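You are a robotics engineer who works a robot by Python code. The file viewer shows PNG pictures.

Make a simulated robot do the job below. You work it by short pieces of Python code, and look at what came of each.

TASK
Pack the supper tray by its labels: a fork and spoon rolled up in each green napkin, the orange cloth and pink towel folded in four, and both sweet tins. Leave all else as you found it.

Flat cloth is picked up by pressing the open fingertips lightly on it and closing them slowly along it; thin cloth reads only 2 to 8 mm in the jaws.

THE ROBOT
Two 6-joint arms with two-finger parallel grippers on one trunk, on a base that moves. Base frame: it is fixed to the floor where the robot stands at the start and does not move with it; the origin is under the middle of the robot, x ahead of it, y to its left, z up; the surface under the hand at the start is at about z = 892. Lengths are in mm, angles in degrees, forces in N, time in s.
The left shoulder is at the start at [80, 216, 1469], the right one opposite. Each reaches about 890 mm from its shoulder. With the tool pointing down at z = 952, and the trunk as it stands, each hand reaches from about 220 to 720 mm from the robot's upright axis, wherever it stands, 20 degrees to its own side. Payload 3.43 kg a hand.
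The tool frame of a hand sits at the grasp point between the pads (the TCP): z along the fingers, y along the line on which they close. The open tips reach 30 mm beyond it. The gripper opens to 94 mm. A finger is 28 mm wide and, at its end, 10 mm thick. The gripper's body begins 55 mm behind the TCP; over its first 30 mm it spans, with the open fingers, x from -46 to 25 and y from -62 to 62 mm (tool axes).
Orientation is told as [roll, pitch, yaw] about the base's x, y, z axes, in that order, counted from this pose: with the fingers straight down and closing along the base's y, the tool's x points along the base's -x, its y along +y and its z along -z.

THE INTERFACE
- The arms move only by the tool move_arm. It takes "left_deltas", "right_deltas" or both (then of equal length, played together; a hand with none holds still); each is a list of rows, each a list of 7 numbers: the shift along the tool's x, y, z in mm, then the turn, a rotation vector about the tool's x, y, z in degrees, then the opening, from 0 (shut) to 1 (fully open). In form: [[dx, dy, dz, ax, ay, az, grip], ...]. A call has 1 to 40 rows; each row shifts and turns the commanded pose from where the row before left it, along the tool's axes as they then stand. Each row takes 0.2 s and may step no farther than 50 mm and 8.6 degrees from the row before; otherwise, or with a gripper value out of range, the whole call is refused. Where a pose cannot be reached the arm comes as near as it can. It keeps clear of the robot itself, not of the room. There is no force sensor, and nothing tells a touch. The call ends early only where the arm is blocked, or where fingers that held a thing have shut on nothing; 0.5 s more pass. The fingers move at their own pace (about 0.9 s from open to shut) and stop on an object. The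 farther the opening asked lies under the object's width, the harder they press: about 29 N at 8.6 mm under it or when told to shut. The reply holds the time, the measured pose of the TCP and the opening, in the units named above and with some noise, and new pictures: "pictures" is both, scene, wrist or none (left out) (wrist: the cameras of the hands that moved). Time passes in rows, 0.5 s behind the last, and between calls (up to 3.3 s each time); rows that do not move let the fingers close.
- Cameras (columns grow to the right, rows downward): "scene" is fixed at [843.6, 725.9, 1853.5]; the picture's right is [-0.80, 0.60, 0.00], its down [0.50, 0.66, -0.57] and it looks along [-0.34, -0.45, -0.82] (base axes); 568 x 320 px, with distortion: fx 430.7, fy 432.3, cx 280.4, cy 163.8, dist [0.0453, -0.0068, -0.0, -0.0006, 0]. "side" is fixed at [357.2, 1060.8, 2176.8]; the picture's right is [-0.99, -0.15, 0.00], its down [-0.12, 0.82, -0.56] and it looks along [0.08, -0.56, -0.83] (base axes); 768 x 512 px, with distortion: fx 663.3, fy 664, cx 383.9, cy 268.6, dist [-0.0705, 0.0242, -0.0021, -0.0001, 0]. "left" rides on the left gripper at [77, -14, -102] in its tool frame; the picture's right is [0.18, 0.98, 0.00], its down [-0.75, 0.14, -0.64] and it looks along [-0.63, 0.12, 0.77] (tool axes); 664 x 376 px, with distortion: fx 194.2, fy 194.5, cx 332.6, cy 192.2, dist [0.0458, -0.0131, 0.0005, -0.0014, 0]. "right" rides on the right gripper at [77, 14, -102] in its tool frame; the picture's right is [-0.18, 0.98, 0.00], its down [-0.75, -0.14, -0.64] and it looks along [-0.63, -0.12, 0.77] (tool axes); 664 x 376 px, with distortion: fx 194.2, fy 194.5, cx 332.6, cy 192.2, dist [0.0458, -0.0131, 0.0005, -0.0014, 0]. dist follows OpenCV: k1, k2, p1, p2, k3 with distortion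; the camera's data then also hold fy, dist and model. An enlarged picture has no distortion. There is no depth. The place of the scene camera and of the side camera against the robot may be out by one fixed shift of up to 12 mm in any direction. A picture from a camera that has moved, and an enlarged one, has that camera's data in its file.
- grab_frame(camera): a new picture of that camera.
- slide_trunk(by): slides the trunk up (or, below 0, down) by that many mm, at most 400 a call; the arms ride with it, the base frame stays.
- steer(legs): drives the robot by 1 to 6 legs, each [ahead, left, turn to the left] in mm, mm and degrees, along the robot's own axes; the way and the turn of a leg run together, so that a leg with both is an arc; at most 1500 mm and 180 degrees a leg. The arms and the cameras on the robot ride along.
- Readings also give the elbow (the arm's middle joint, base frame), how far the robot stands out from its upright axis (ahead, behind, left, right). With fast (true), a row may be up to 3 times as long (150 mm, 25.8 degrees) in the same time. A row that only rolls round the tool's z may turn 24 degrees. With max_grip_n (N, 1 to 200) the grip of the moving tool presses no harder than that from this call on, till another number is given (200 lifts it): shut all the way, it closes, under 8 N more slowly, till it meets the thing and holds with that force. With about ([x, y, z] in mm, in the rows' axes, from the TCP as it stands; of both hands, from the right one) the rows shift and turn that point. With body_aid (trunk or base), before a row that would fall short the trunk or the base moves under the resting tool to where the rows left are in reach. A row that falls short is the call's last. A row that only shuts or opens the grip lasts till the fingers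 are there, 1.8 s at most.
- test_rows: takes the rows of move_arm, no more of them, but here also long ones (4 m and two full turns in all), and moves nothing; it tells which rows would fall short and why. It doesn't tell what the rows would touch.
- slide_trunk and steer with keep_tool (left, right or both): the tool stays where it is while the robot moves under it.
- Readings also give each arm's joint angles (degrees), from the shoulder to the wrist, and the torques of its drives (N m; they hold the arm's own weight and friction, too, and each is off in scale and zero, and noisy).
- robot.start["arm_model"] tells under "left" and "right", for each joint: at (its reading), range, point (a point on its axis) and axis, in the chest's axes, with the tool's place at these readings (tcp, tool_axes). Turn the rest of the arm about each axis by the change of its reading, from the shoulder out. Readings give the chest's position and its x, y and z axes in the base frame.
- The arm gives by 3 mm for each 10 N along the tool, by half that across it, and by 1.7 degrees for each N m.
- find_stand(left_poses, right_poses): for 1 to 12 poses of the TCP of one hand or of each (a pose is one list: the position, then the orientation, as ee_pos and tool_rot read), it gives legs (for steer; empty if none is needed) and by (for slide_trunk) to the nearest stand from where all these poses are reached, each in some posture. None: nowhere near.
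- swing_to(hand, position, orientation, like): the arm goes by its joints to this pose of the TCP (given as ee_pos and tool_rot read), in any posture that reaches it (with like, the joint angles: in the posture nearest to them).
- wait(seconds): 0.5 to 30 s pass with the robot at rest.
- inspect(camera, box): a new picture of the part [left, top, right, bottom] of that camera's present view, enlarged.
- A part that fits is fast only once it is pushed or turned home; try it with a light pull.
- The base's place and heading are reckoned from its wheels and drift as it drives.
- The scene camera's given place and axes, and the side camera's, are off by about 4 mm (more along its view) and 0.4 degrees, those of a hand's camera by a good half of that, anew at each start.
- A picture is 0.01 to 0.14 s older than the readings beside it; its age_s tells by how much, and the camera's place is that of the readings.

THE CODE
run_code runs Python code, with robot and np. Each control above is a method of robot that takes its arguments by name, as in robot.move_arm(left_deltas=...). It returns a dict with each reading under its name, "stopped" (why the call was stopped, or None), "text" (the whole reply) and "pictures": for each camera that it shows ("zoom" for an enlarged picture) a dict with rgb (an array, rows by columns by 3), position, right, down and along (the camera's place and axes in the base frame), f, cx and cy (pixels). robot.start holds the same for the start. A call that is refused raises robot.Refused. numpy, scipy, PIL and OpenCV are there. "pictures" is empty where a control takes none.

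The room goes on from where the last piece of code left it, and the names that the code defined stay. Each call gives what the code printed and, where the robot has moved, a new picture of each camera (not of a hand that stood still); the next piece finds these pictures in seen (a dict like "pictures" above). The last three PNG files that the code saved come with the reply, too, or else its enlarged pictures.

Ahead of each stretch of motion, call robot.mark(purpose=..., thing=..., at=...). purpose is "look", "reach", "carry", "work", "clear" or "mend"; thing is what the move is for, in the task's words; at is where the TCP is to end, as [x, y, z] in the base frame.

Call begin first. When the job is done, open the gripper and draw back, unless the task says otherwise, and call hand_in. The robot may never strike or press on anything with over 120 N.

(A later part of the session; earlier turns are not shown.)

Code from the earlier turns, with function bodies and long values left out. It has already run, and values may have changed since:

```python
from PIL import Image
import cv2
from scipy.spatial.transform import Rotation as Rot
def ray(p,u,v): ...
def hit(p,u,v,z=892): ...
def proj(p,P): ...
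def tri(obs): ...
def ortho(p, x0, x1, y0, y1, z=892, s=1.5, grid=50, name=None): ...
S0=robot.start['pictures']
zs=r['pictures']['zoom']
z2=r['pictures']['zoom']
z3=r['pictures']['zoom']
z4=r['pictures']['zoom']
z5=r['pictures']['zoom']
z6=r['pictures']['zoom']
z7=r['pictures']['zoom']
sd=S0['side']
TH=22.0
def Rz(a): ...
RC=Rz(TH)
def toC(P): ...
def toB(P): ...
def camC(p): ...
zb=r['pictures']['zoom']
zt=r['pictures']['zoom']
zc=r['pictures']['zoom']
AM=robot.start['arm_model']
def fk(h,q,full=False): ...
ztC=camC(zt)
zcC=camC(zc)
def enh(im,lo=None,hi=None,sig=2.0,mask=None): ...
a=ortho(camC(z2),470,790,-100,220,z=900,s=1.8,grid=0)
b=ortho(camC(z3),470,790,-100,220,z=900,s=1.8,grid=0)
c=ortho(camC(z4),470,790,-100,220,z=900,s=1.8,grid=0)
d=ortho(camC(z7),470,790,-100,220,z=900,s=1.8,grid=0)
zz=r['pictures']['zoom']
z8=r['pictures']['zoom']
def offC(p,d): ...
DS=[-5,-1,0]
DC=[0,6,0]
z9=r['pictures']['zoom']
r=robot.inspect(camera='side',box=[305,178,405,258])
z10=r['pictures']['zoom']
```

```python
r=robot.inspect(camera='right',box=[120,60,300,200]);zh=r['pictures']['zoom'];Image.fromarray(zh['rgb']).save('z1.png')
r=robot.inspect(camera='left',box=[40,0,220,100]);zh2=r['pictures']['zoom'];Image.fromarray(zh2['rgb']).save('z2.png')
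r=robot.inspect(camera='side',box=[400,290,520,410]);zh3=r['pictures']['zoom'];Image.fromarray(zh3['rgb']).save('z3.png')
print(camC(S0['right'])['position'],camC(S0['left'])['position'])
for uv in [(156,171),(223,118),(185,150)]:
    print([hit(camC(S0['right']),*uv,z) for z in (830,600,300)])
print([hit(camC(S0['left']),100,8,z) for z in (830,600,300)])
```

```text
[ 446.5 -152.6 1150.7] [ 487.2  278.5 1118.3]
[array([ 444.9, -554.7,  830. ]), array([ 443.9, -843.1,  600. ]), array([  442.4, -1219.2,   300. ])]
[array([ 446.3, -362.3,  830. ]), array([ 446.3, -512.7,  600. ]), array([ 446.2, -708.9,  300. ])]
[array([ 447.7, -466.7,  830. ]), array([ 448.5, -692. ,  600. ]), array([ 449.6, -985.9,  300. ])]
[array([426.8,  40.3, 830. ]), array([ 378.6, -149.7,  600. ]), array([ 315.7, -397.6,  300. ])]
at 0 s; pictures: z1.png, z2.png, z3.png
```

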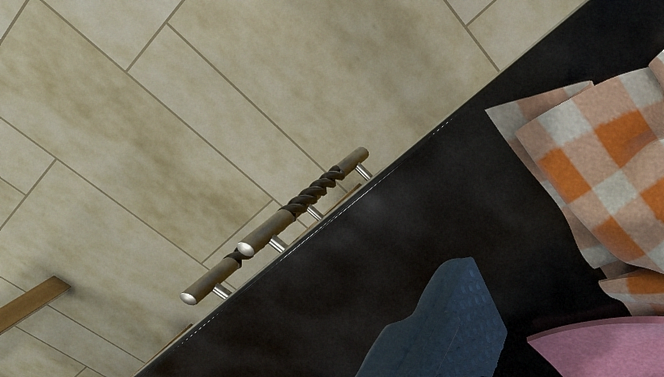

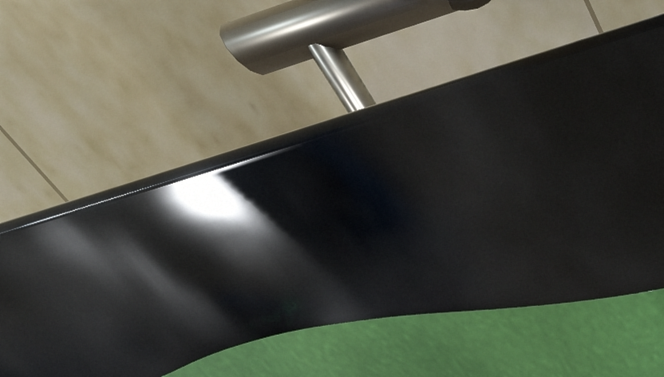

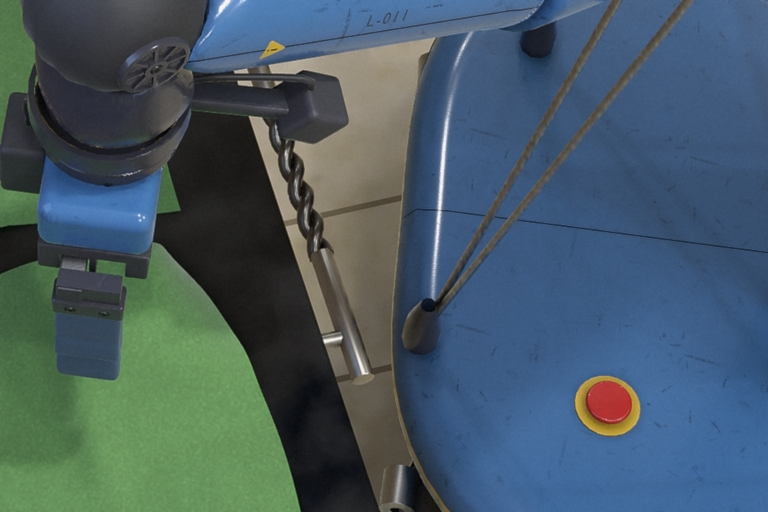

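```python
print('faucet',hit(camC(S0['left']),575,268),'sink',hit(camC(S0['left']),595,52),hit(camC(S0['left']),492,255))
R0=np.diag([-1.,1,-1])
def Rrpy(rpy): return Rot.from_euler('xyz',rpy,degrees=True).as_matrix()@R0
def rpyR(R): return Rot.from_matrix(R@R0.T).as_euler('xyz',degrees=True)
def ori(yaw=0,fwd=0,side=0):
    # counter frame. fwd>0: fingers point to +X (body leans to robot); side>0: fingers point to +Y
    return Rot.from_euler('y',-fwd,degrees=True).as_matrix()@Rot.from_euler('x',side,degrees=True).as_matrix()@Rz(yaw)@R0
IDX=[0,1,3,4,5,6]
def ik(h,P,R,q0,it=60):
    q=np.array(q0,float);lim=np.array(AM[h]['range'])
    for k in range(it):
        p,Rt,pts,axs=fk(h,q,True)
        e=np.r_[P-p,Rot.from_matrix(R@Rt.T).as_rotvec()*200]
        if np.linalg.norm(e)<0.2: break
        J=np.array([np.r_[np.cross(axs[i],p-pts[i]),axs[i]*200] for i in IDX]).T
        dq=np.degrees(np.linalg.solve(J.T@J+np.eye(6)*60,J.T@e))
        dq*=min(1,12/np.abs(dq).max())
        q[IDX]+=dq;q=np.clip(q,lim[:,0],lim[:,1]);q[3]=max(q[3],13.5)
    return q,np.linalg.norm(e),pts
def ikC(h,P,R,base,cz,q0=None):
    Rb=Rz(base[2]);Pl=Rb.T@(np.array(P,float)-np.array([base[0],base[1],cz]));Rl=Rb.T@R
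    if q0 is None:
        q0=np.array(AM[h]['at'],float);s=1 if h=='left' else -1
        a=np.degrees(np.arctan2(Pl[1]-s*216,Pl[0]-80));q0[0]=s*a;q0[1]=35;q0[3]=60;q0[5]=-95
        yaw=np.degrees(np.arctan2(-Rl[0,1],Rl[1,1]));q0[6]=s*(yaw-a)
    q,e,pts=ik(h,Pl,Rl,q0)
    return q,e,pts@Rb.T+np.array([base[0],base[1],cz])
tests=[('left',[995,345,935],ori(-90,12)),('left',[942,350,935],ori(-90,0)),('left',[838,360,935],ori(-90,0)),('left',[682,325,925],ori(-90,0)),
('left',[750,420,922],ori(-90,0)),('right',[750,260,922],ori(90,0)),('left',[670,420,940],ori(-90,40)),('right',[670,260,940],ori(90,40)),
('left',[510,420,922],ori(-90,0)),('right',[510,270,922],ori(90,0)),('left',[770,420,935],ori(-90,-30)),('right',[770,270,935],ori(90,-30)),
('left',[938,60,940],ori(-90,20)),('right',[938,-80,940],ori(90,20)),('left',[1015,80,925],ori(0,35)),('right',[1015,-50,925],ori(0,35))]
for base in [(170,160,0),(160,190,-10),(160,150,-10)]:
    print(base)
    for h,P,R in tests:
        ok=[cz for cz in range(1109,1510,40) if ikC(h,P,R,base,cz)[1]<1]
        print('  ',h,P,(min(ok),max(ok)) if ok else None)
```

```text
faucet [980.6 706.9 892. ] sink [554.7 513.4 892. ] [897.  522.9 892. ]
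(170, 160, 0)
   left [995, 345, 935] None
   left [942, 350, 935] None
   left [838, 360, 935] (1269, 1469)
   left [682, 325, 925] (1389, 1509)
   left [750, 420, 922] (1349, 1509)
   right [750, 260, 922] (1269, 1469)
   left [670, 420, 940] (1189, 1509)
   right [670, 260, 940] (1149, 1509)
   left [510, 420, 922] (1389, 1509)
   right [510, 270, 922] (1389, 1509)
   left [770, 420, 935] (1389, 1389)
   right [770, 270, 935] None
   left [938, 60, 940] None
   right [938, -80, 940] (1109, 1389)
   left [1015, 80, 925] None
   right [1015, -50, 925] (1109, 1309)
(160, 190, -10)
   left [995, 345, 935] (1109, 1189)
   left [942, 350, 935] (1109, 1269)
   left [838, 360, 935] (1309, 1509)
   left [682, 325, 925] (1389, 1509)
   left [750, 420, 922] (1349, 1509)
   right [750, 260, 922] (1229, 1389)
   left [670, 420, 940] (1189, 1509)
   right [670, 260, 940] (1109, 1509)
   left [510, 420, 922] (1389, 1509)
   right [510, 270, 922] (1389, 1509)
   left [770, 420, 935] (1429, 1429)
   right [770, 270, 935] None
   left [938, 60, 940] (1109, 1229)
   right [938, -80, 940] (1109, 1269)
   left [1015, 80, 925] None
   right [1015, -50, 925] None
(160, 150, -10)
   left [995, 345, 935] (1109, 1229)
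   left [942, 350, 935] (1109, 1269)
   left [838, 360, 935] (1309, 1509)
   left [682, 325, 925] (1389, 1509)
   left [750, 420, 922] (1349, 1509)
   right [750, 260, 922] (1189, 1349)
   left [670, 420, 940] (1189, 1509)
   right [670, 260, 940] (1109, 1509)
   left [510, 420, 922] (1389, 1509)
   right [510, 270, 922] (1389, 1509)
   left [770, 420, 935] (1429, 1429)
   right [770, 270, 935] None
   left [938, 60, 940] (1109, 1309)
   right [938, -80, 940] (1109, 1269)
   left [1015, 80, 925] (1109, 1189)
   right [1015, -50, 925] None
at 0 s; pictures: none, as the robot has not moved
```

```python
from scipy.interpolate import PchipInterpolator
from scipy.spatial.transform import Slerp
ST={'r':robot.start}
cmd={}
def meas(h,r=None):
    r=r or ST['r'];return toC(r[h+'_ee_pos']),RC.T@Rrpy(r[h+'_tool_rot'])
def sync(r=None,hands=('left','right')):
    r=r or ST['r']
    for h in hands:
        P,R=meas(h,r);g=cmd[h][2] if h in cmd else 1.0
        cmd[h]=[P,R,g]
sync()
def basenow():
    r=ST['r'];x,y,hd=r['robot x, y, heading'];p=toC([x,y,0]);return (p[0],p[1],hd-TH),r['chest position'][2]
def report(r,hands=('left','right')):
    ST['r']=r
    b,cz=basenow()
    print('t',r['time_s'],'stopped:',r['stopped'],'| base',np.array(b),'cz',cz)
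    for h in hands:
        P,R=meas(h,r)
        print(' ',h,P,'err',P-cmd[h][0],'rot err',np.degrees(Rot.from_matrix(R@cmd[h][1].T).as_rotvec()),'gap',r[h+'_finger_gap'],'q',r[h+'_joint angles'],'tq',r[h+'_joint torques'])
def W(P=None,R=None,g=None,v=None,n=None): return dict(P=P,R=R,g=g,v=v,n=n)
def plan(paths,v=45):
    hs=list(paths);K=len(paths[hs[0]]);keys={}
    for h in hs:
        ks=[list(cmd[h])]
        for w in paths[h]:
            ks.append([np.array(w['P'],float) if w['P'] is not None else ks[-1][0],w['R'] if w['R'] is not None else ks[-1][1],w['g']/94.0 if w['g'] is not None else ks[-1][2]])
        keys[h]=ks
    ns=[]
    for i in range(K):
        n=1
        for h in hs:
            a,b=keys[h][i],keys[h][i+1];w=paths[h][i]
            n=max(n,w['n'] or 1,int(np.ceil(np.linalg.norm(b[0]-a[0])/(w['v'] or v))),int(np.ceil(np.degrees(Rot.from_matrix(a[1].T@b[1]).magnitude())/8.4)))
        ns.append(n)
    while True:
        t=np.r_[0,np.cumsum(ns)];tt=np.arange(0,t[-1]+1);out={};bad=None
        for h in hs:
            Ps=PchipInterpolator(t,np.array([k[0] for k in keys[h]]))(tt)
            Rs=Slerp(t,Rot.from_matrix(np.array([k[1] for k in keys[h]])))(tt).as_matrix()
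            gs=np.interp(tt,t,[k[2] for k in keys[h]])
            d=np.linalg.norm(np.diff(Ps,axis=0),axis=1)
            if d.max()>49.5: bad=np.searchsorted(t,np.argmax(d),side='right')-1
            out[h]=(Ps,Rs,gs)
        if bad is None: break
        ns[bad]+=1
    rows={}
    for h in hs:
        Ps,Rs,gs=out[h]
        rows[h]=[[float(x) for x in np.r_[Rs[i].T@(Ps[i+1]-Ps[i]),np.degrees(Rot.from_matrix(Rs[i].T@Rs[i+1]).as_rotvec()),np.clip(gs[i+1],0,1)]] for i in range(len(Ps)-1)]
    return rows,out
def czrange(out):
    b,cz=basenow();res={}
    for h in out:
        Ps,Rs,gs=out[h];res[h]=[]
        for i in list(range(0,len(Ps)-1,3))+[len(Ps)-1]:
            ok=[c for c in range(1109,1510,20) if ikC(h,Ps[i],Rs[i],b,c)[1]<1]
            res[h].append((i,min(ok),max(ok)) if ok else (i,None))
    return res
def go(L=None,R=None,v=45,dry=False,pictures='none',force=False,**kw):
    paths={}
    if L: paths['left']=L
    if R: paths['right']=R
    rows,out=plan(paths,v)
    N=len(next(iter(rows.values())))
    if dry:
        print('rows',N,'cz now',basenow()[1],czrange(out))
        if N<=40: print(robot.test_rows(**{h+'_deltas':rows[h] for h in rows})['text'])
        return
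    for s in range(0,N,40):
        r=robot.move_arm(**{h+'_deltas':rows[h][s:s+40] for h in rows},pictures=pictures,**kw)
        e=min(N,s+40)
        for h in rows: cmd[h]=[out[h][0][e],out[h][1][e],out[h][2][e]]
        if r['stopped']:
            report(r,list(rows));print(r['text']);sync(r,list(rows));raise RuntimeError('stopped')
    report(r,list(rows));return r
def mark(purpose,thing,at): robot.mark(purpose=purpose,thing=thing,at=[float(x) for x in toB(at)])
def fromBase(P,R,base):  # pose wanted after the drive -> pose now
    Rb=Rz(-TH-base[2]);return Rb@(np.array(P,float)-np.array([base[0],base[1],0])),Rb@R
BASE=(166,225,-6)
PL,RL=fromBase([760,440,1010],ori(-90,10),BASE);PR,RR=fromBase([720,110,1020],ori(90,10),BASE)
print(PL,PR)
go(L=[W(PL,RL,26)],R=[W(PR,RR,40)],dry=True)
```

```text
[ 630.3   42.9 1010. ] [ 500.8 -263.2 1020. ]
rows 12 cz now 1468.9 {'left': [(0, 1469, 1509), (3, 1449, 1509), (6, 1429, 1509), (9, 1409, 1509), (12, 1389, 1509)], 'right': [(0, 1449, 1509), (3, 1449, 1509), (6, 1429, 1509), (9, 1409, 1509), (12, 1389, 1509)]}
every row is in reach
at 0 s; pictures: scene, side
```

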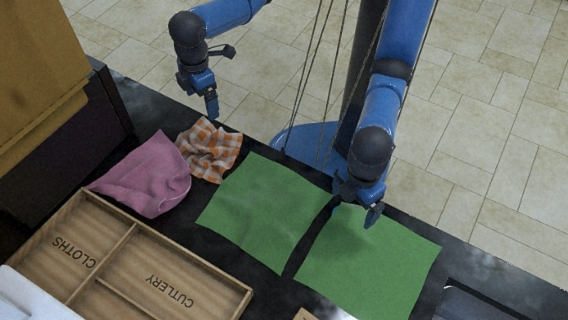

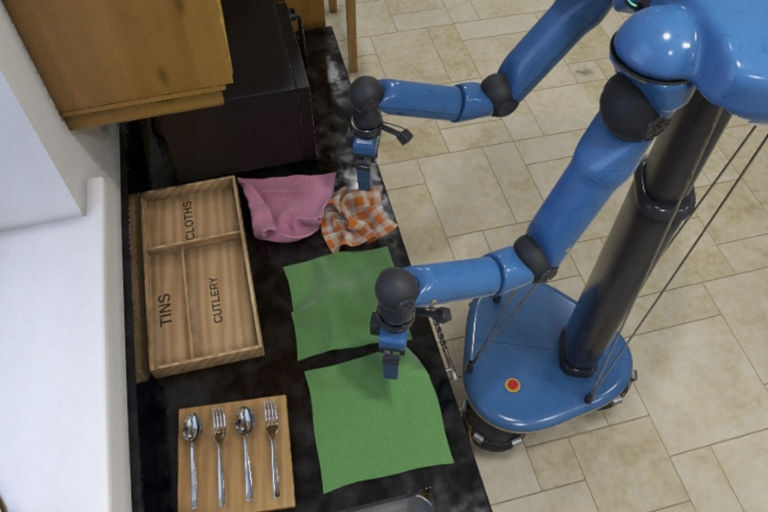

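```python
mark('reach','spoon',[760,440,1010])
go(L=[W(PL,RL,26)],R=[W(PR,RR,40)])
tb=toB([BASE[0],BASE[1],0]);th=TH+BASE[2]
leg=Rz(-th/2)@tb/np.sinc(np.radians(th/2)/np.pi)
r=robot.steer(legs=[[float(leg[0]),float(leg[1]),float(th)]])
sync(r);report(r);print(r['text'])
```

```text
t 3.0 stopped: None | base [  0.3  -0.3 -22. ] cz 1468.9
  left [ 630.6   42.8 1009.7] err [ 0.3 -0.1 -0.3] rot err [ 0.2 -0.1 -0.1] gap 26.1 q [7.0, 17.8, 0.0, 92.7, 0.0, -100.5, -91.2] tq [0.55, 12.89, -1.09, 6.4, 0.12, 0.24, -0.05]
  right [ 500.6 -263.7 1019.6] err [-0.3 -0.5 -0.4] rot err [ 0.2  0.2 -0.1] gap 40.2 q [-19.0, 20.9, 0.0, 89.9, -2.1, -101.2, -77.5] tq [-0.11, 15.71, -0.11, 7.0, -0.15, 0.14, 0.05]
t 5.6 stopped: None | base [166.2 230.6  -5.9] cz 1468.9
  left [ 763.2  446.1 1009.1] err [0. 0. 0.] rot err [0. 0. 0.] gap 26.1 q [7.1, 17.7, 0.0, 92.8, 0.0, -100.5, -91.1] tq [-0.16, 13.34, -1.07, 5.83, 0.15, 0.09, -0.12]
  right [ 722.6  116.  1019.8] err [0. 0. 0.] rot err [0. 0. 0.] gap 40.2 q [-19.1, 20.9, 0.0, 89.9, -2.2, -101.3, -77.3] tq [0.28, 15.72, -0.26, 6.84, -0.17, 0.07, 0.02]
time_s: 5.6
left_ee_pos: [540.5, 699.5, 1009.1]
left_tool_rot: [10.0, 0.1, -68.1]
left_finger_gap: 26.1
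left_joint angles: [7.1, 17.7, 0.0, 92.8, 0.0, -100.5, -91.1]
left_joint torques: [-0.16, 13.34, -1.07, 5.83, 0.15, 0.09, -0.12]
left_elbow: [222.0, 563.0, 1135.0]
right_ee_pos: [626.5, 378.2, 1019.8]
right_tool_rot: [-9.8, -0.1, 111.8]
right_finger_gap: 40.2
right_joint angles: [-19.1, 20.9, 0.0, 89.9, -2.2, -101.3, -77.3]
right_joint torques: [0.28, 15.72, -0.26, 6.84, -0.17, 0.07, 0.02]
right_elbow: [340.0, 186.0, 1144.0]
trunk travel left (down, up): [-800.0, 40.0]
robot x, y, heading: [67.7, 276.1, 16.1]
stands out: [610.0, 410.0, 380.0, 340.0]
chest position: [70.3, 278.3, 1468.9]
chest axes: [[0.9614, 0.275, -0.0006], [-0.275, 0.9614, -0.0011], [0.0003, 0.0012, 1.0]]
at 6 s; pictures: scene, right, left, side
```

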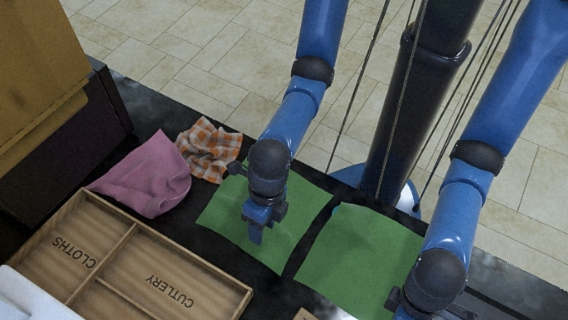

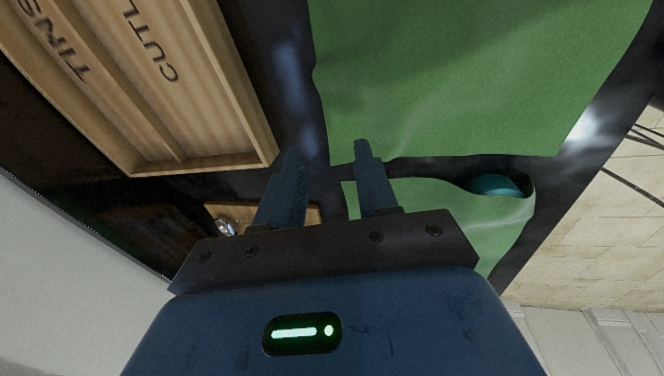

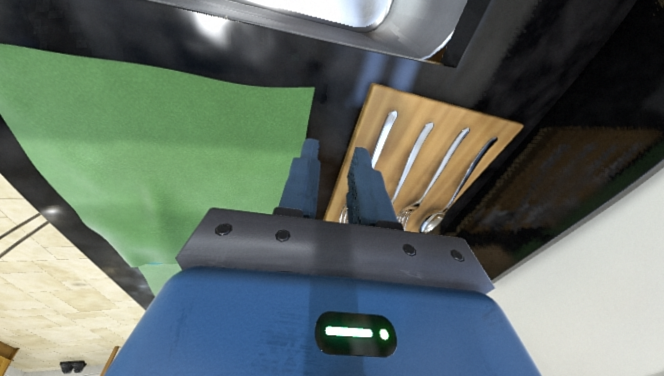

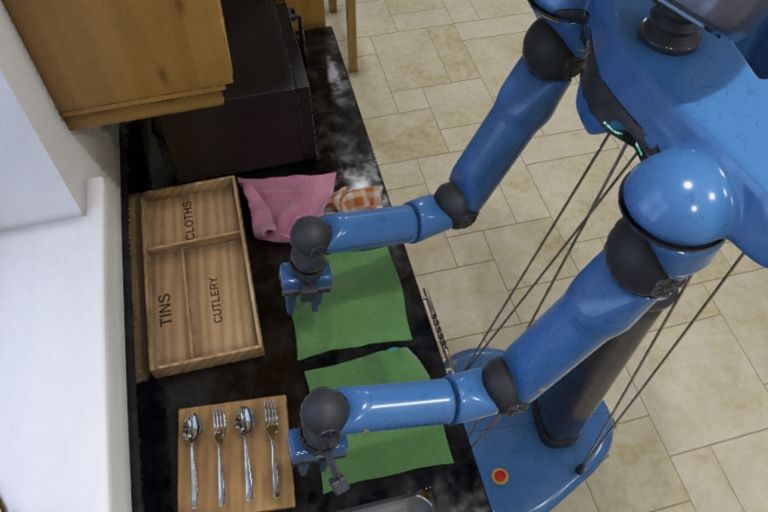

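```python
S1=dict(seen)
def zoom(cam,box,name=None):
    z=robot.inspect(camera=cam,box=[int(b) for b in box])['pictures']['zoom']
    if name: Image.fromarray(z['rgb']).save(name)
    return z
a1=zoom('left',[290,65,540,245],'z1.png')
a2=zoom('right',[430,120,590,240],'z2.png')
a3=zoom('right',[100,90,380,250],'z3.png')
```

```text
at 6 s; pictures: z1.png, z2.png, z3.png
```

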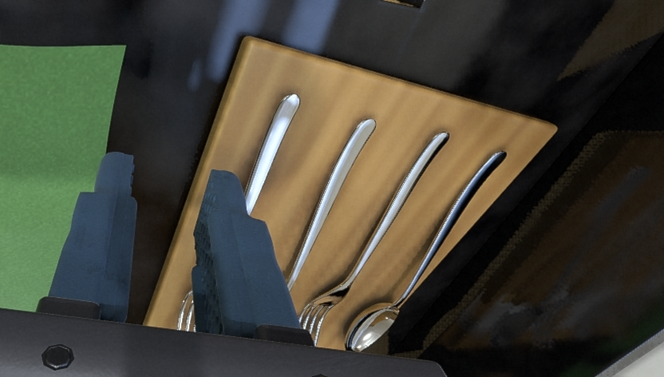

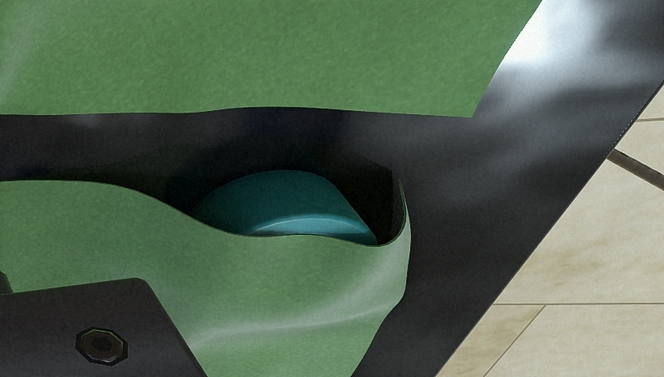

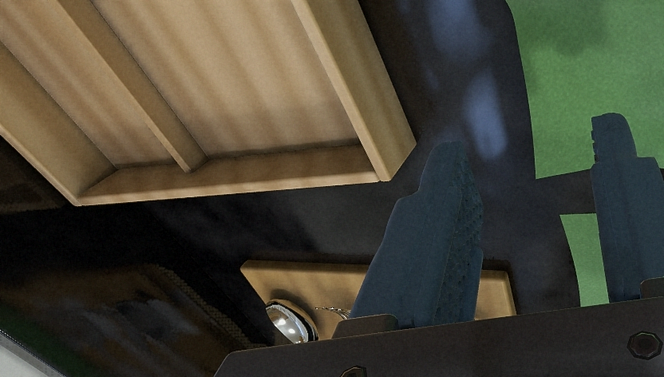

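```python
a4=zoom('side',[290,330,470,505],'z1.png')
A1,A2,A3=camC(a1),camC(a2),camC(a3)
print('napL FL  left',hit(A1,126,45),'side',hit(camC(sd),324,493))
print('napL NL  left',hit(camC(S1['left']),0,44),'side',hit(camC(sd),454,462))
print('napR FL right',hit(A3,535,180),'side',hit(camC(z2),157,477),'scene',hit(camC(z3),296,289))
print('napR NL right',hit(A2,472,117),'side',hit(camC(z2),576,400),'scene',hit(camC(z3),408,117))
print('napL FR right',hit(A3,559,214),'scene',hit(camC(z3),322,295))
print('tray corner bottom',hit(A3,415,143),'side',hit(ztC,529,431))
for z in (900,904,908):
    print('board',z,hit(A1,246,37,z),hit(zcC,603,481,z),'|',hit(A3,508,272,z),hit(zcC,569,39,z),'|',hit(A3,241,266,z),hit(zcC,144,98,z))
for n,a,b in [('fork1',(294,95),(531,453)),('spoon1',(371,119),(423,464)),('fork2',(446,133),(312,488)),('spoon2',(505,152),(202,499))]:
    print(n,[ (hit(A1,*a,z),hit(zcC,*b,z)) for z in (902,908)])
print('tin',[hit(A2,*uv) for uv in [(197,210),(230,183),(283,169),(325,180)]])
```

```text
napL FL  left [759.9 475.9 892. ] side [757.9 476.2 892. ]
napL NL  left [530.1 471.9 892. ] side [497.5 475.7 892. ]
napR FL right [761.2 184.7 892. ] side [760.2 185.  892. ] scene [754.4 177.9 892. ]
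napR NL right [507.4 192.3 892. ] side [507.7 192.6 892. ] scene [501.9 183.8 892. ]
napL FR right [750.9 211.1 892. ] scene [745.7 205.2 892. ]
tray corner bottom [828.3 153.2 892. ] side [828.6 154.8 892. ]
board 900 [814.7 489.3 900. ] [815.6 489.9 900. ] | [793.3 253.5 900. ] [797.4 261.3 900. ] | [1015.1  241.6  900. ] [1017.5  242.7  900. ]
board 904 [813.1 490.  904. ] [815.3 491.  904. ] | [791.4 249.6 904. ] [797.1 263.2 904. ] | [1009.2  237.9  904. ] [1016.6  244.6  904. ]
board 908 [811.5 490.6 908. ] [815.  492.2 908. ] | [789.5 245.6 908. ] [796.9 265.  908. ] | [1003.2  234.2  908. ] [1015.7  246.5  908. ]
fork1 [(array([848.8, 467.2, 902. ]), array([847. , 469.5, 902. ])), (array([845.4, 468.9, 908. ]), array([846.5, 471.3, 908. ]))]
spoon1 [(array([900.7, 460.4, 902. ]), array([898.1, 462.6, 902. ])), (array([895.8, 462.3, 908. ]), array([897.3, 464.4, 908. ]))]
fork2 [(array([955.5, 458.2, 902. ]), array([951. , 461.5, 902. ])), (array([949. , 460.1, 908. ]), array([949.9, 463.3, 908. ]))]
spoon2 [(array([1008.5,  451.3,  902. ]), array([1002.4,  454.5,  902. ])), (array([1000.4,  453.4,  908. ]), array([1001.1,  456.3,  908. ]))]
tin [array([585. , 230.9, 892. ]), array([576. , 217.2, 892. ]), array([559.2, 211.3, 892. ]), array([543.3, 217.8, 892. ])]
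at 6 s; pictures: z1.png
```

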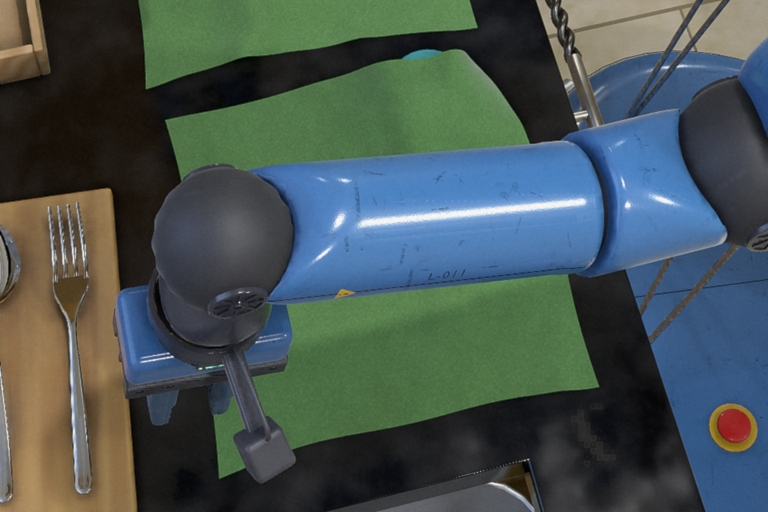

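```python
DS=[0,0,0];DC=[6,7,0]
def planehit(p,u,v,a,b):
    o,r=ray(p,u,v);n=np.cross(np.r_[np.array(b)-np.array(a),0],[0,0,1]);return o+r*((np.r_[a,0]-o)@n)/(r@n)
for uv in [(500,156),(480,176),(460,205),(440,235),(420,270),(405,297),(394,307)]:
    print('spoon2',planehit(A1,*uv,(1001.7,455.4),(987.4,263.9)))
for uv in [(442,138),(420,165),(400,195),(380,230),(360,265),(348,284),(338,293)]:
    print('fork2',planehit(A1,*uv,(950.4,462.4),(936.2,262.6)))
for uv in [(367,125),(345,165),(325,205),(305,252),(290,285)]:
    print('spoon1',planehit(A1,*uv,(897.7,463.5),(883.6,272.4)))
go(L=[W([885,358,975],ori(-94.2,5),26)],dry=True)
```

```text
spoon2 [1001.3  449.9  906.2]
spoon2 [1000.1  434.4  904.2]
spoon2 [998.5 413.1 906.5]
spoon2 [996.8 389.4 909.5]
spoon2 [994.6 361.  915.4]
spoon2 [992.9 337.5 920.6]
spoon2 [991.9 324.7 919.1]
fork2 [950.  456.5 906.6]
fork2 [948.6 437.8 904.7]
fork2 [947.1 416.4 905.4]
fork2 [945.3 390.3 908.7]
fork2 [943.2 361.5 912.4]
fork2 [942.  343.8 913.7]
fork2 [941.1 331.7 911. ]
spoon1 [897.3 458.  905.4]
spoon1 [895.5 433.6 906.3]
spoon1 [893.5 407.  909. ]
spoon1 [891.1 373.9 915.5]
spoon1 [889.1 347.4 919.7]
rows 4 cz now 1468.9 {'left': [(0, 1389, 1509), (3, 1309, 1509), (4, 1249, 1489)]}
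every row is in reach
at 6 s; pictures: scene, side
```

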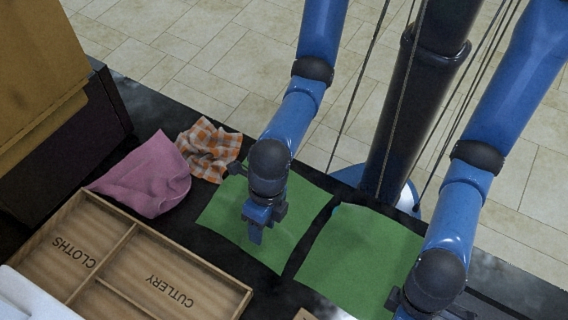

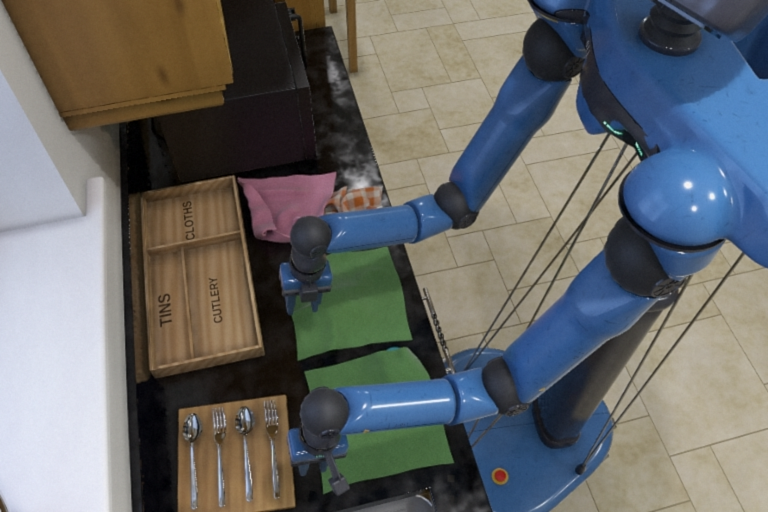

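```python
def T(tip,R): return np.array(tip,float)-30*R[:,2]
def WT(tip,R,g=None,v=None,n=None): return W(T(tip,R),R,g,v,n)
mark('reach','spoon',[890.5,353,937])
r=robot.slide_trunk(by=-65,keep_tool='both');report(r);sync(r)
Rs=ori(-94.2,3)
go(L=[WT([884,358,945],Rs,26),WT([890.5,353,907],Rs,26,v=20)])
go(L=[W(g=0)])
```

```text
t 7.2 stopped: None | base [166.  230.3  -6. ] cz 1406.0
  left [ 762.9  444.4 1010.7] err [-0.3 -1.7  1.6] rot err [ 0.1 -0.1 -0. ] gap 26.1 q [7.1, 21.1, 0.0, 99.9, 0.0, -110.9, -91.1] tq [0.36, 12.78, -1.16, 5.46, 0.06, 0.23, -0.12]
  right [ 722.5  114.5 1021. ] err [-0.1 -1.5  1.2] rot err [0. 0. 0.] gap 40.2 q [-19.1, 24.3, 0.0, 96.7, -2.3, -111.4, -77.7] tq [0.16, 15.36, -0.05, 6.32, -0.06, 0.22, 0.05]
t 9.6 stopped: None | base [166.  230.3  -6. ] cz 1406.0
  left [889.1 353.8 936.1] err [ 0.1  0.8 -0.9] rot err [ 0.1  0.1 -0.1] gap 26.1 q [-1.7, 49.2, 0.0, 37.4, -0.4, -83.7, -86.6] tq [0.22, 20.03, -1.22, 5.71, 0.08, 0.03, -0.13]
t 10.6 stopped: None | base [166.  230.3  -6. ] cz 1406.0
  left [888.2 354.4 936.1] err [-0.7  1.4 -0.9] rot err [ 0.1  0.1 -0.1] gap 5.6 q [-1.6, 48.9, 0.0, 37.9, -0.4, -83.9, -86.6] tq [0.12, 20.64, -1.0, 5.91, 0.1, 0.02, -0.07]
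at 11 s; pictures: scene, left, side
```

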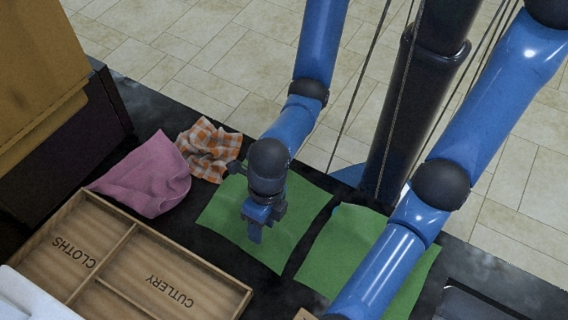

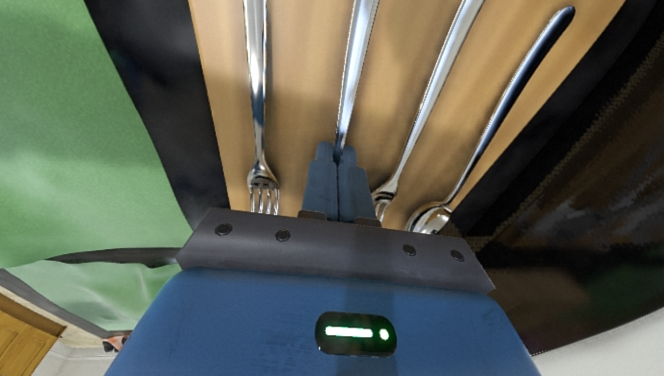

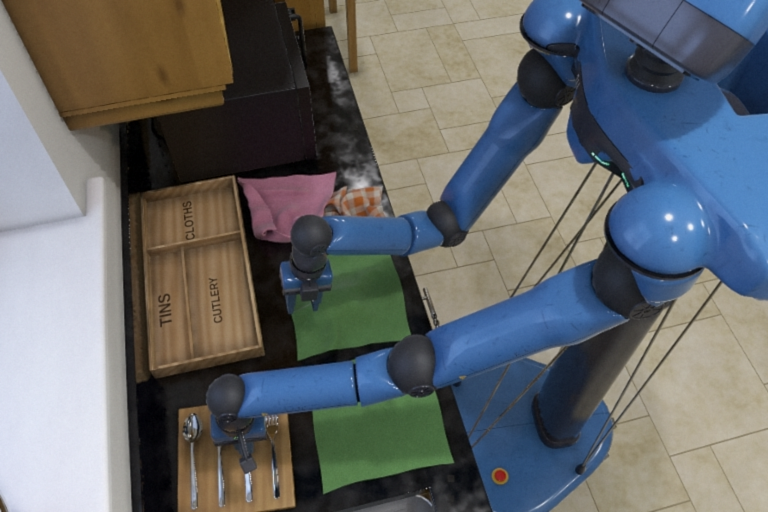

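```python
Rp=ori(-91.5,3)
mark('carry','spoon',[667,330,930])
go(L=[WT([880,352,950],Rs,v=25),WT([690,332,950],Rp),WT([667,330,900],Rp,v=20)])
mark('clear','spoon',[680,335,985])
go(L=[W(g=24)])
Rf=ori(-94.5,3)
mark('reach','fork',[838,360,935])
go(L=[WT([672,332,945],Rp,v=25),WT([825,360,945],Rf),WT([838.3,360,905],Rf,v=20)])
a=zoom('side',[290,340,470,505],'z1.png')
```

```text
t 12.7 stopped: None | base [166.  230.3  -6. ] cz 1406.0
  left [698.9 334.2 977.5] err [33.5  4.2 47.5] rot err [-0.1  0.  -0.3] gap 5.6 q [-7.6, 15.3, 0.0, 102.7, -0.7, -115.0, -78.5] tq [-0.26, 12.16, -0.71, 5.84, 0.0, 0.11, -0.06]
t 13.4 stopped: None | base [166.  230.3  -6. ] cz 1406.0
  left [699.5 334.2 977.8] err [34.1  4.2 47.8] rot err [-0.1  0.  -0.3] gap 23.7 q [-7.6, 15.4, 0.0, 102.6, -0.7, -115.0, -78.5] tq [0.11, 12.02, -0.88, 5.32, 0.1, 0.07, -0.09]
t 14.1 stopped: None | base [166.  230.3  -6. ] cz 1406.0
  left [699.9 334.1 979. ] err [-136.8  -25.9   44. ] rot err [-0.2  0.   2.7] gap 23.7 q [-7.6, 15.6, 0.0, 102.6, -0.7, -115.2, -78.5] tq [0.08, 12.25, -1.03, 6.0, 0.06, -0.14, -0.08]
at 14 s; pictures: scene, left, side, z1.png
```

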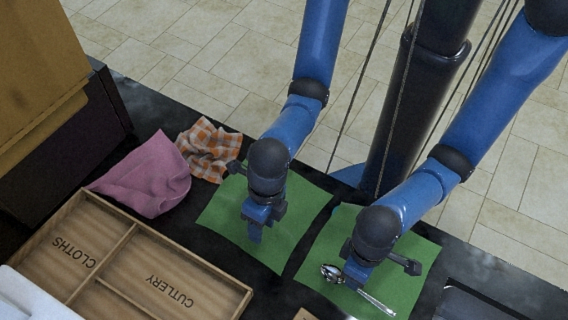

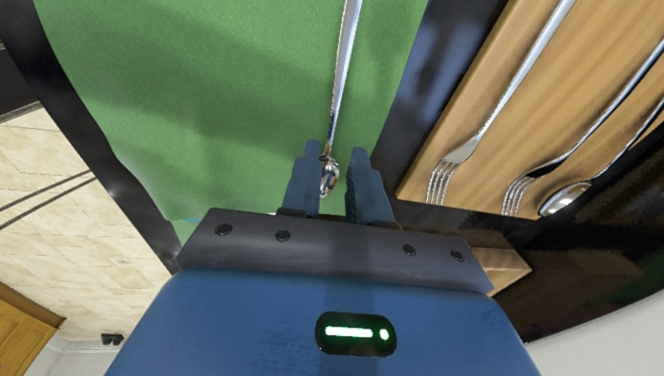

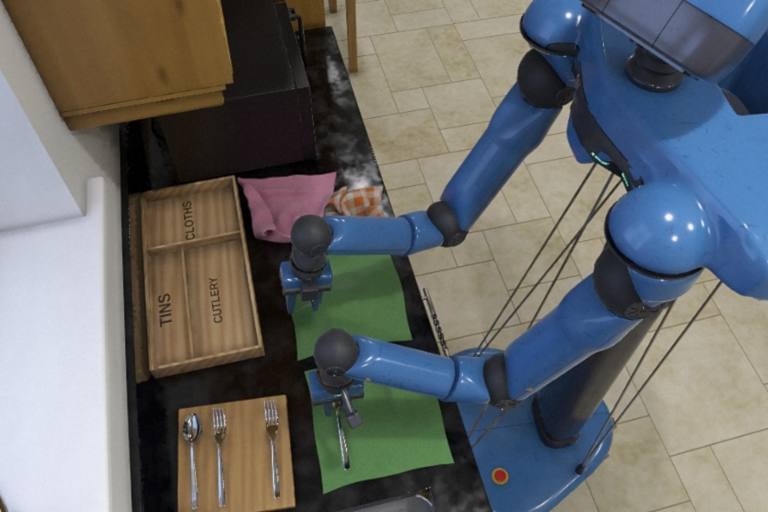

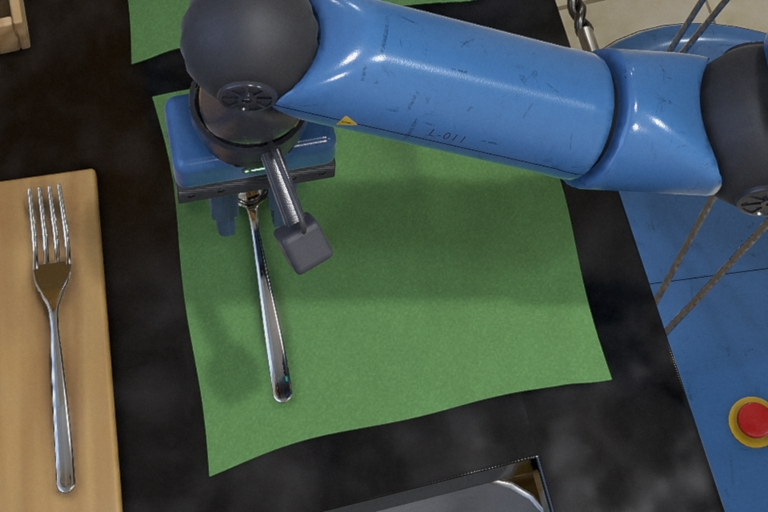

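```python
print(ST['r']['text'])
sync(hands=('left',))
def go(L=None,R=None,v=45,dry=False,pictures='none',tol=8,check=True,**kw):
    paths={}
    if L: paths['left']=L
    if R: paths['right']=R
    rows,out=plan(paths,v)
    N=len(next(iter(rows.values())))
    if dry:
        print('rows',N,'cz now',basenow()[1],czrange(out))
        if N<=40: print(robot.test_rows(**{h+'_deltas':rows[h] for h in rows})['text'])
        return
    for s in range(0,N,40):
        args={h+'_deltas':rows[h][s:s+40] for h in rows}
        if check and 'body_aid' not in kw:
            tx=robot.test_rows(**args)['text']
            if not tx.startswith('every row is in reach'):
                print(tx,czrange(out));raise RuntimeError('out of reach, nothing moved')
        r=robot.move_arm(**args,pictures=pictures,**kw)
        e=min(N,s+40)
        for h in rows: cmd[h]=[out[h][0][e],out[h][1][e],out[h][2][e]]
        bad=any(np.linalg.norm(meas(h,r)[0]-cmd[h][0])>tol for h in rows)
        if r['stopped'] or bad:
            report(r,list(rows));print(r['text']);sync(r,list(rows));raise RuntimeError('stopped or short')
    report(r,list(rows));return r
Aa=camC(a);Lc=camC(seen['left']);Sc=offC(seen['scene'],DC)
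print('end',hit(Aa,283,402,896),hit(Sc,395,314,896))
print('neck',tri([(Aa,253,212),(Lc,329,150)]))
print('tip',hit(Sc,321,267,903))
b=zoom('left',[270,90,400,220],'z2.png')
```

```text
time_s: 14.1
left_ee_pos: [523.8, 572.0, 979.0]
left_tool_rot: [3.0, 0.0, -69.8]
left_finger_gap: 23.7
left_joint angles: [-7.6, 15.6, 0.0, 102.6, -0.7, -115.2, -78.5]
left_joint torques: [0.08, 12.25, -1.03, 6.0, 0.06, -0.14, -0.08]
left_elbow: [219.0, 525.0, 1067.0]
left hand out of reach, approached as far as the arm can: row 1 (row 1: joint 5 at its end (1 is at the shoulder); short by 28.0 mm and 0.0 degrees)
right_ee_pos: [626.5, 376.8, 1019.9]
right_tool_rot: [-9.8, -0.1, 111.8]
right_finger_gap: 40.2
right_joint angles: [-19.1, 24.2, 0.0, 96.7, -2.3, -111.3, -77.7]
right_joint torques: [0.27, 16.06, -0.3, 6.56, -0.1, 0.14, 0.0]
right_elbow: [355.0, 196.0, 1091.0]
left joints allow a turn about the tool's z of: [90.0, -250.0]
trunk travel left (down, up): [-735.0, 105.0]
robot x, y, heading: [67.6, 275.7, 16.0]
stands out: [600.0, 410.0, 370.0, 340.0]
chest position: [70.3, 276.4, 1406.0]
chest axes: [[0.9615, 0.2747, -0.0003], [-0.2747, 0.9615, 0.0], [0.0003, 0.0001, 1.0]]
end [705.5 444.  896. ] [705.9 440.6 896. ]
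neck (array([700.6, 322.5, 912.2]), [1.4, 1.4])
tip [698.5 255.6 903. ]
at 14 s; pictures: z2.png
```

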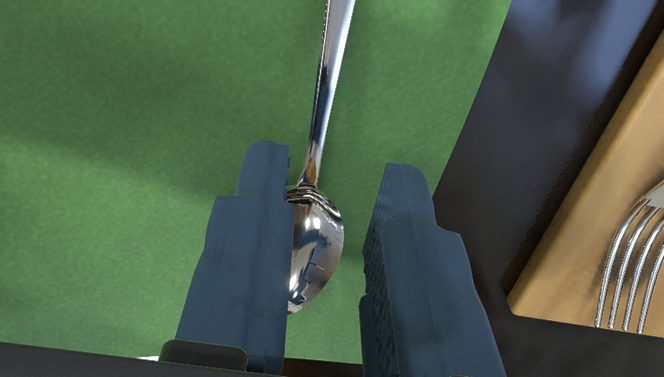

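```python
Rp=ori(-92,7)
mark('mend','spoon',[667,330,930])
go(L=[WT([701.3,335,899],Rp,24,v=20)])
go(L=[W(g=0)])
go(L=[WT([686,333,909],Rp,n=2),WT([669,330,900],Rp,n=2)])
assert ST['r']['left_finger_gap']>3
mark('clear','spoon',[680,335,970])
go(L=[W(g=24)])
Rf=ori(-94.5,3)
mark('reach','fork',[838,360,935])
go(L=[WT([678,332,935],ori(-92,11),v=20),WT([825,360,940],Rf),WT([838.3,360,905],Rf,v=20)])
a=zoom('side',[290,340,470,505],'z1.png')
```

```text
t 15.1 stopped: None | base [166.  230.3  -6. ] cz 1406.0
  left [697.7 334.7 928.7] err [ 0.  -0.3 -0.1] rot err [-0.2 -0.3  0.2] gap 23.7 q [-8.0, 10.6, 0.0, 99.8, -1.7, -103.2, -78.2] tq [0.6, 11.08, -1.17, 5.91, 0.08, 0.15, -0.09]
t 15.9 stopped: None | base [166.  230.3  -6. ] cz 1406.0
  left [698.2 334.8 928.6] err [ 0.5 -0.2 -0.2] rot err [-0.2 -0.3  0.2] gap 5.8 q [-8.0, 10.6, 0.0, 99.7, -1.7, -103.2, -78.2] tq [0.02, 11.67, -1.31, 6.37, 0.06, 0.04, -0.09]
t 17.3 stopped: None | base [166.  230.3  -6. ] cz 1406.0
  left [666.1 329.7 929.5] err [ 0.8 -0.3 -0.3] rot err [-0.2 -0.3  0.2] gap 5.8 q [-9.9, 6.1, 0.0, 105.7, -1.9, -104.7, -76.4] tq [-0.09, 9.38, -0.81, 6.12, 0.04, 0.16, -0.03]
t 18.1 stopped: None | base [166.  230.3  -6. ] cz 1406.0
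  left [666.2 329.7 929.7] err [ 0.9 -0.3 -0.1] rot err [-0.2 -0.3  0.2] gap 23.7 q [-9.9, 6.2, 0.0, 105.6, -1.9, -104.7, -76.5] tq [-0.04, 10.08, -1.16, 6.03, 0.06, 0.04, -0.09]
t 20.4 stopped: None | base [166.  230.3  -6. ] cz 1406.0
  left [837.1 359.8 935.4] err [ 0.4 -0.2  0.4] rot err [ 0.1 -0.3  0.2] gap 23.7 q [-1.8, 35.4, 0.0, 62.8, -0.6, -94.9, -86.5] tq [-0.73, 16.92, -0.9, 6.44, 0.17, 0.09, -0.07]
at 20 s; pictures: scene, left, side, z1.png
```

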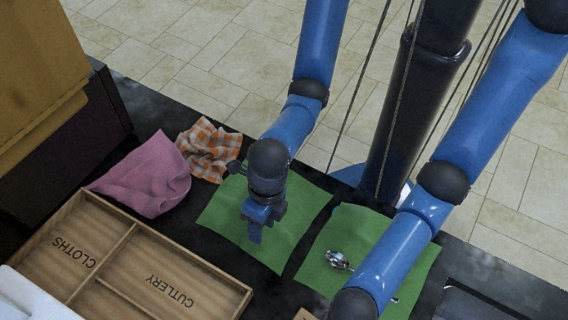

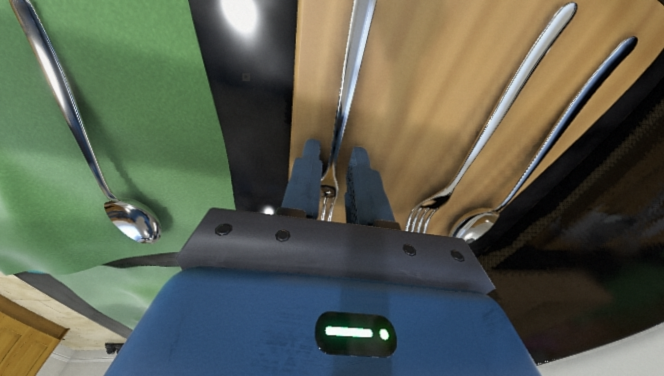

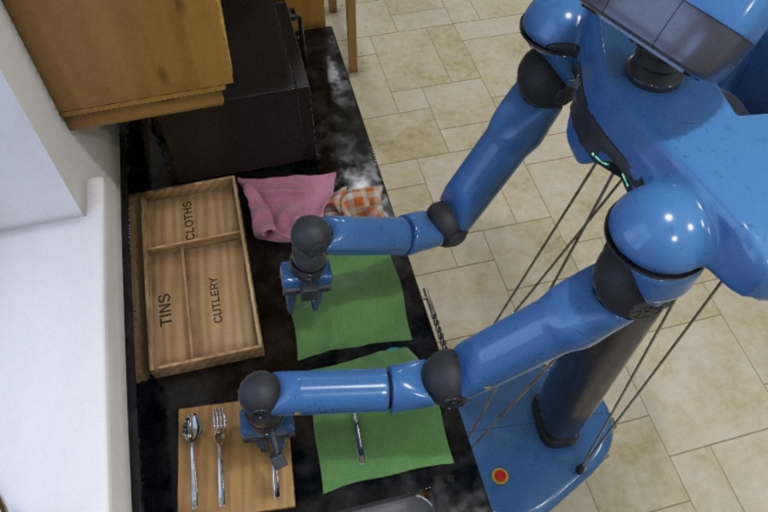

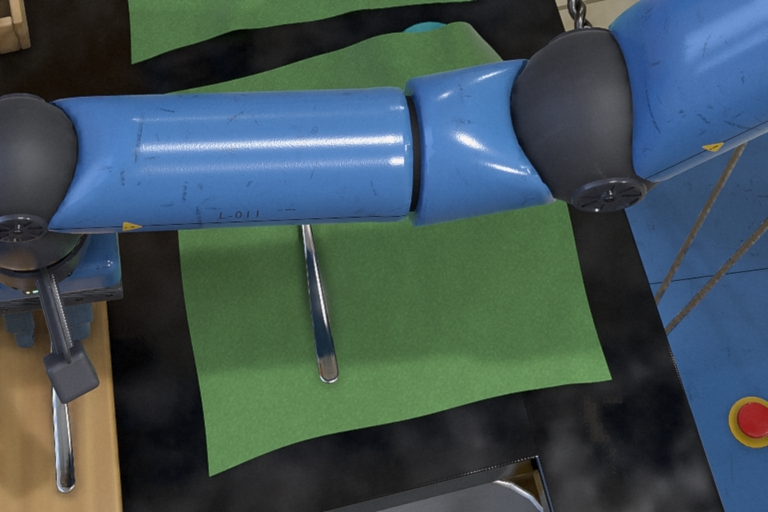

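```python
go(L=[W(g=0)])
assert ST['r']['left_finger_gap']>3
Rq=ori(-85,7,-4)
mark('carry','fork',[654,336,933])
go(L=[WT([828,358,935],Rf,v=20),WT([672,338,930],ori(-86,11,-3)),WT([654,336,903],Rq,v=15)])
mark('clear','fork',[690,380,975])
go(L=[W(g=13)])
go(L=[WT([657,338,935],ori(-86,12,-2),v=18),WT([735,405,940],ori(-92,6,0),30)])
a=zoom('side',[290,340,470,505],'z1.png')
```

```text
t 21.1 stopped: None | base [166.  230.3  -6. ] cz 1406.0
  left [837.5 359.6 936.1] err [ 0.7 -0.4  1.1] rot err [ 0.  -0.3  0.2] gap 6.6 q [-1.8, 35.4, 0.0, 62.8, -0.6, -94.9, -86.5] tq [0.17, 17.3, -1.0, 6.1, 0.09, 0.01, -0.11]
t 23.6 stopped: None | base [166.  230.3  -5.9] cz 1406.2
  left [649.9 338.5 936.2] err [-0.4  0.4  3.5] rot err [-0.4 -0.9 -0. ] gap 6.4 q [-7.1, 3.0, 0.0, 110.4, 2.6, -104.8, -71.3] tq [-0.34, 5.26, -1.11, 3.29, 0.17, -0.21, -0.06]
t 24.3 stopped: None | base [166.  230.3  -6. ] cz 1406.0
  left [650.3 337.9 935.7] err [-0.  -0.2  3. ] rot err [-0.2 -1.   0.2] gap 13.4 q [-7.3, 3.0, 0.0, 110.4, 2.2, -104.7, -71.1] tq [0.13, 5.45, -1.29, 3.36, 0.17, -0.08, -0.1]
t 26.9 stopped: None | base [166.  230.3  -6. ] cz 1406.0
  left [731.7 403.9 969.6] err [-0.2 -1.1 -0.2] rot err [-0.  -0.6 -0. ] gap 29.6 q [1.9, 16.1, 0.0, 99.8, -0.5, -109.2, -88.0] tq [-0.27, 12.06, -1.36, 6.46, 0.07, 0.14, -0.03]
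at 27 s; pictures: scene, left, side, z1.png
```

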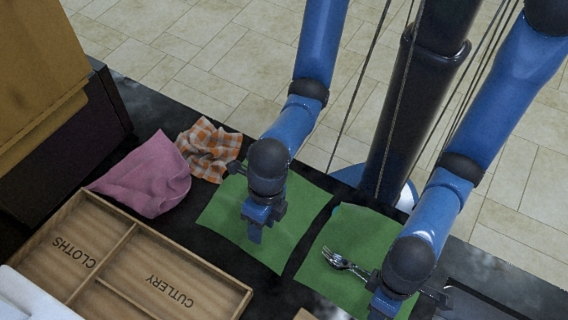

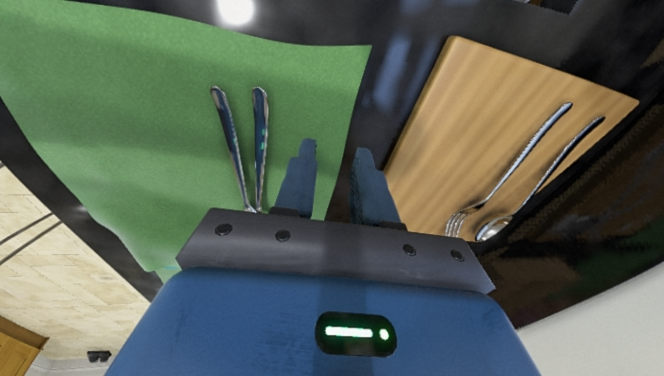

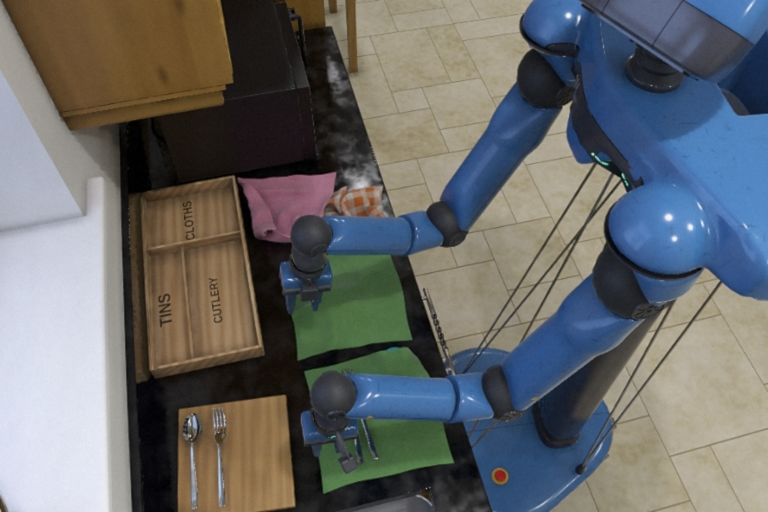

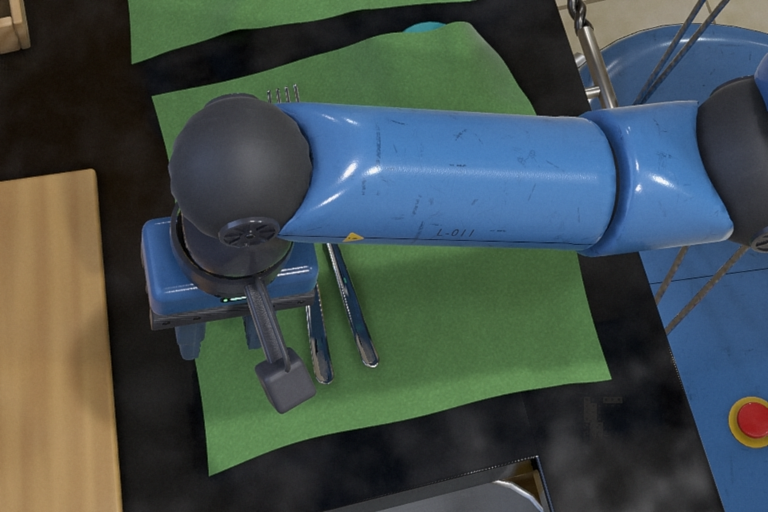

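```python
b=zoom('scene',[285,215,405,305],'z1.png')
def orthos(x0,x1,y0,y1,z=893,s=2.0,cams=('side','scene','left','right'),name='o.png',src=None,grid=50):
    ims=[]
    for c in cams:
        if c in('side','scene'):
            p0=offC(robot.grab_frame(camera=c)['pictures'][c],DS if c=='side' else DC)
            uv=proj(p0,[[x,y,z] for x in(x0,x1) for y in(y0,y1)]);H,Wd=p0['rgb'].shape[:2]
            box=[max(0,uv[:,0].min()-3),max(0,uv[:,1].min()-3),min(Wd,uv[:,0].max()+3),min(H,uv[:,1].max()+3)]
            p=offC(zoom(c,box),DS if c=='side' else DC)
        else:
            p=camC(robot.grab_frame(camera=c)['pictures'][c])
        ims.append(ortho(p,x0,x1,y0,y1,z=z,s=s,grid=grid))
    if len(ims)==4: im=np.vstack([np.hstack(ims[:2]),np.hstack(ims[2:])])
    else: im=np.hstack(ims)
    Image.fromarray(im).save(name)
orthos(480,800,180,500,s=1.9)
```

```text
at 27 s; pictures: z1.png, o.png
```

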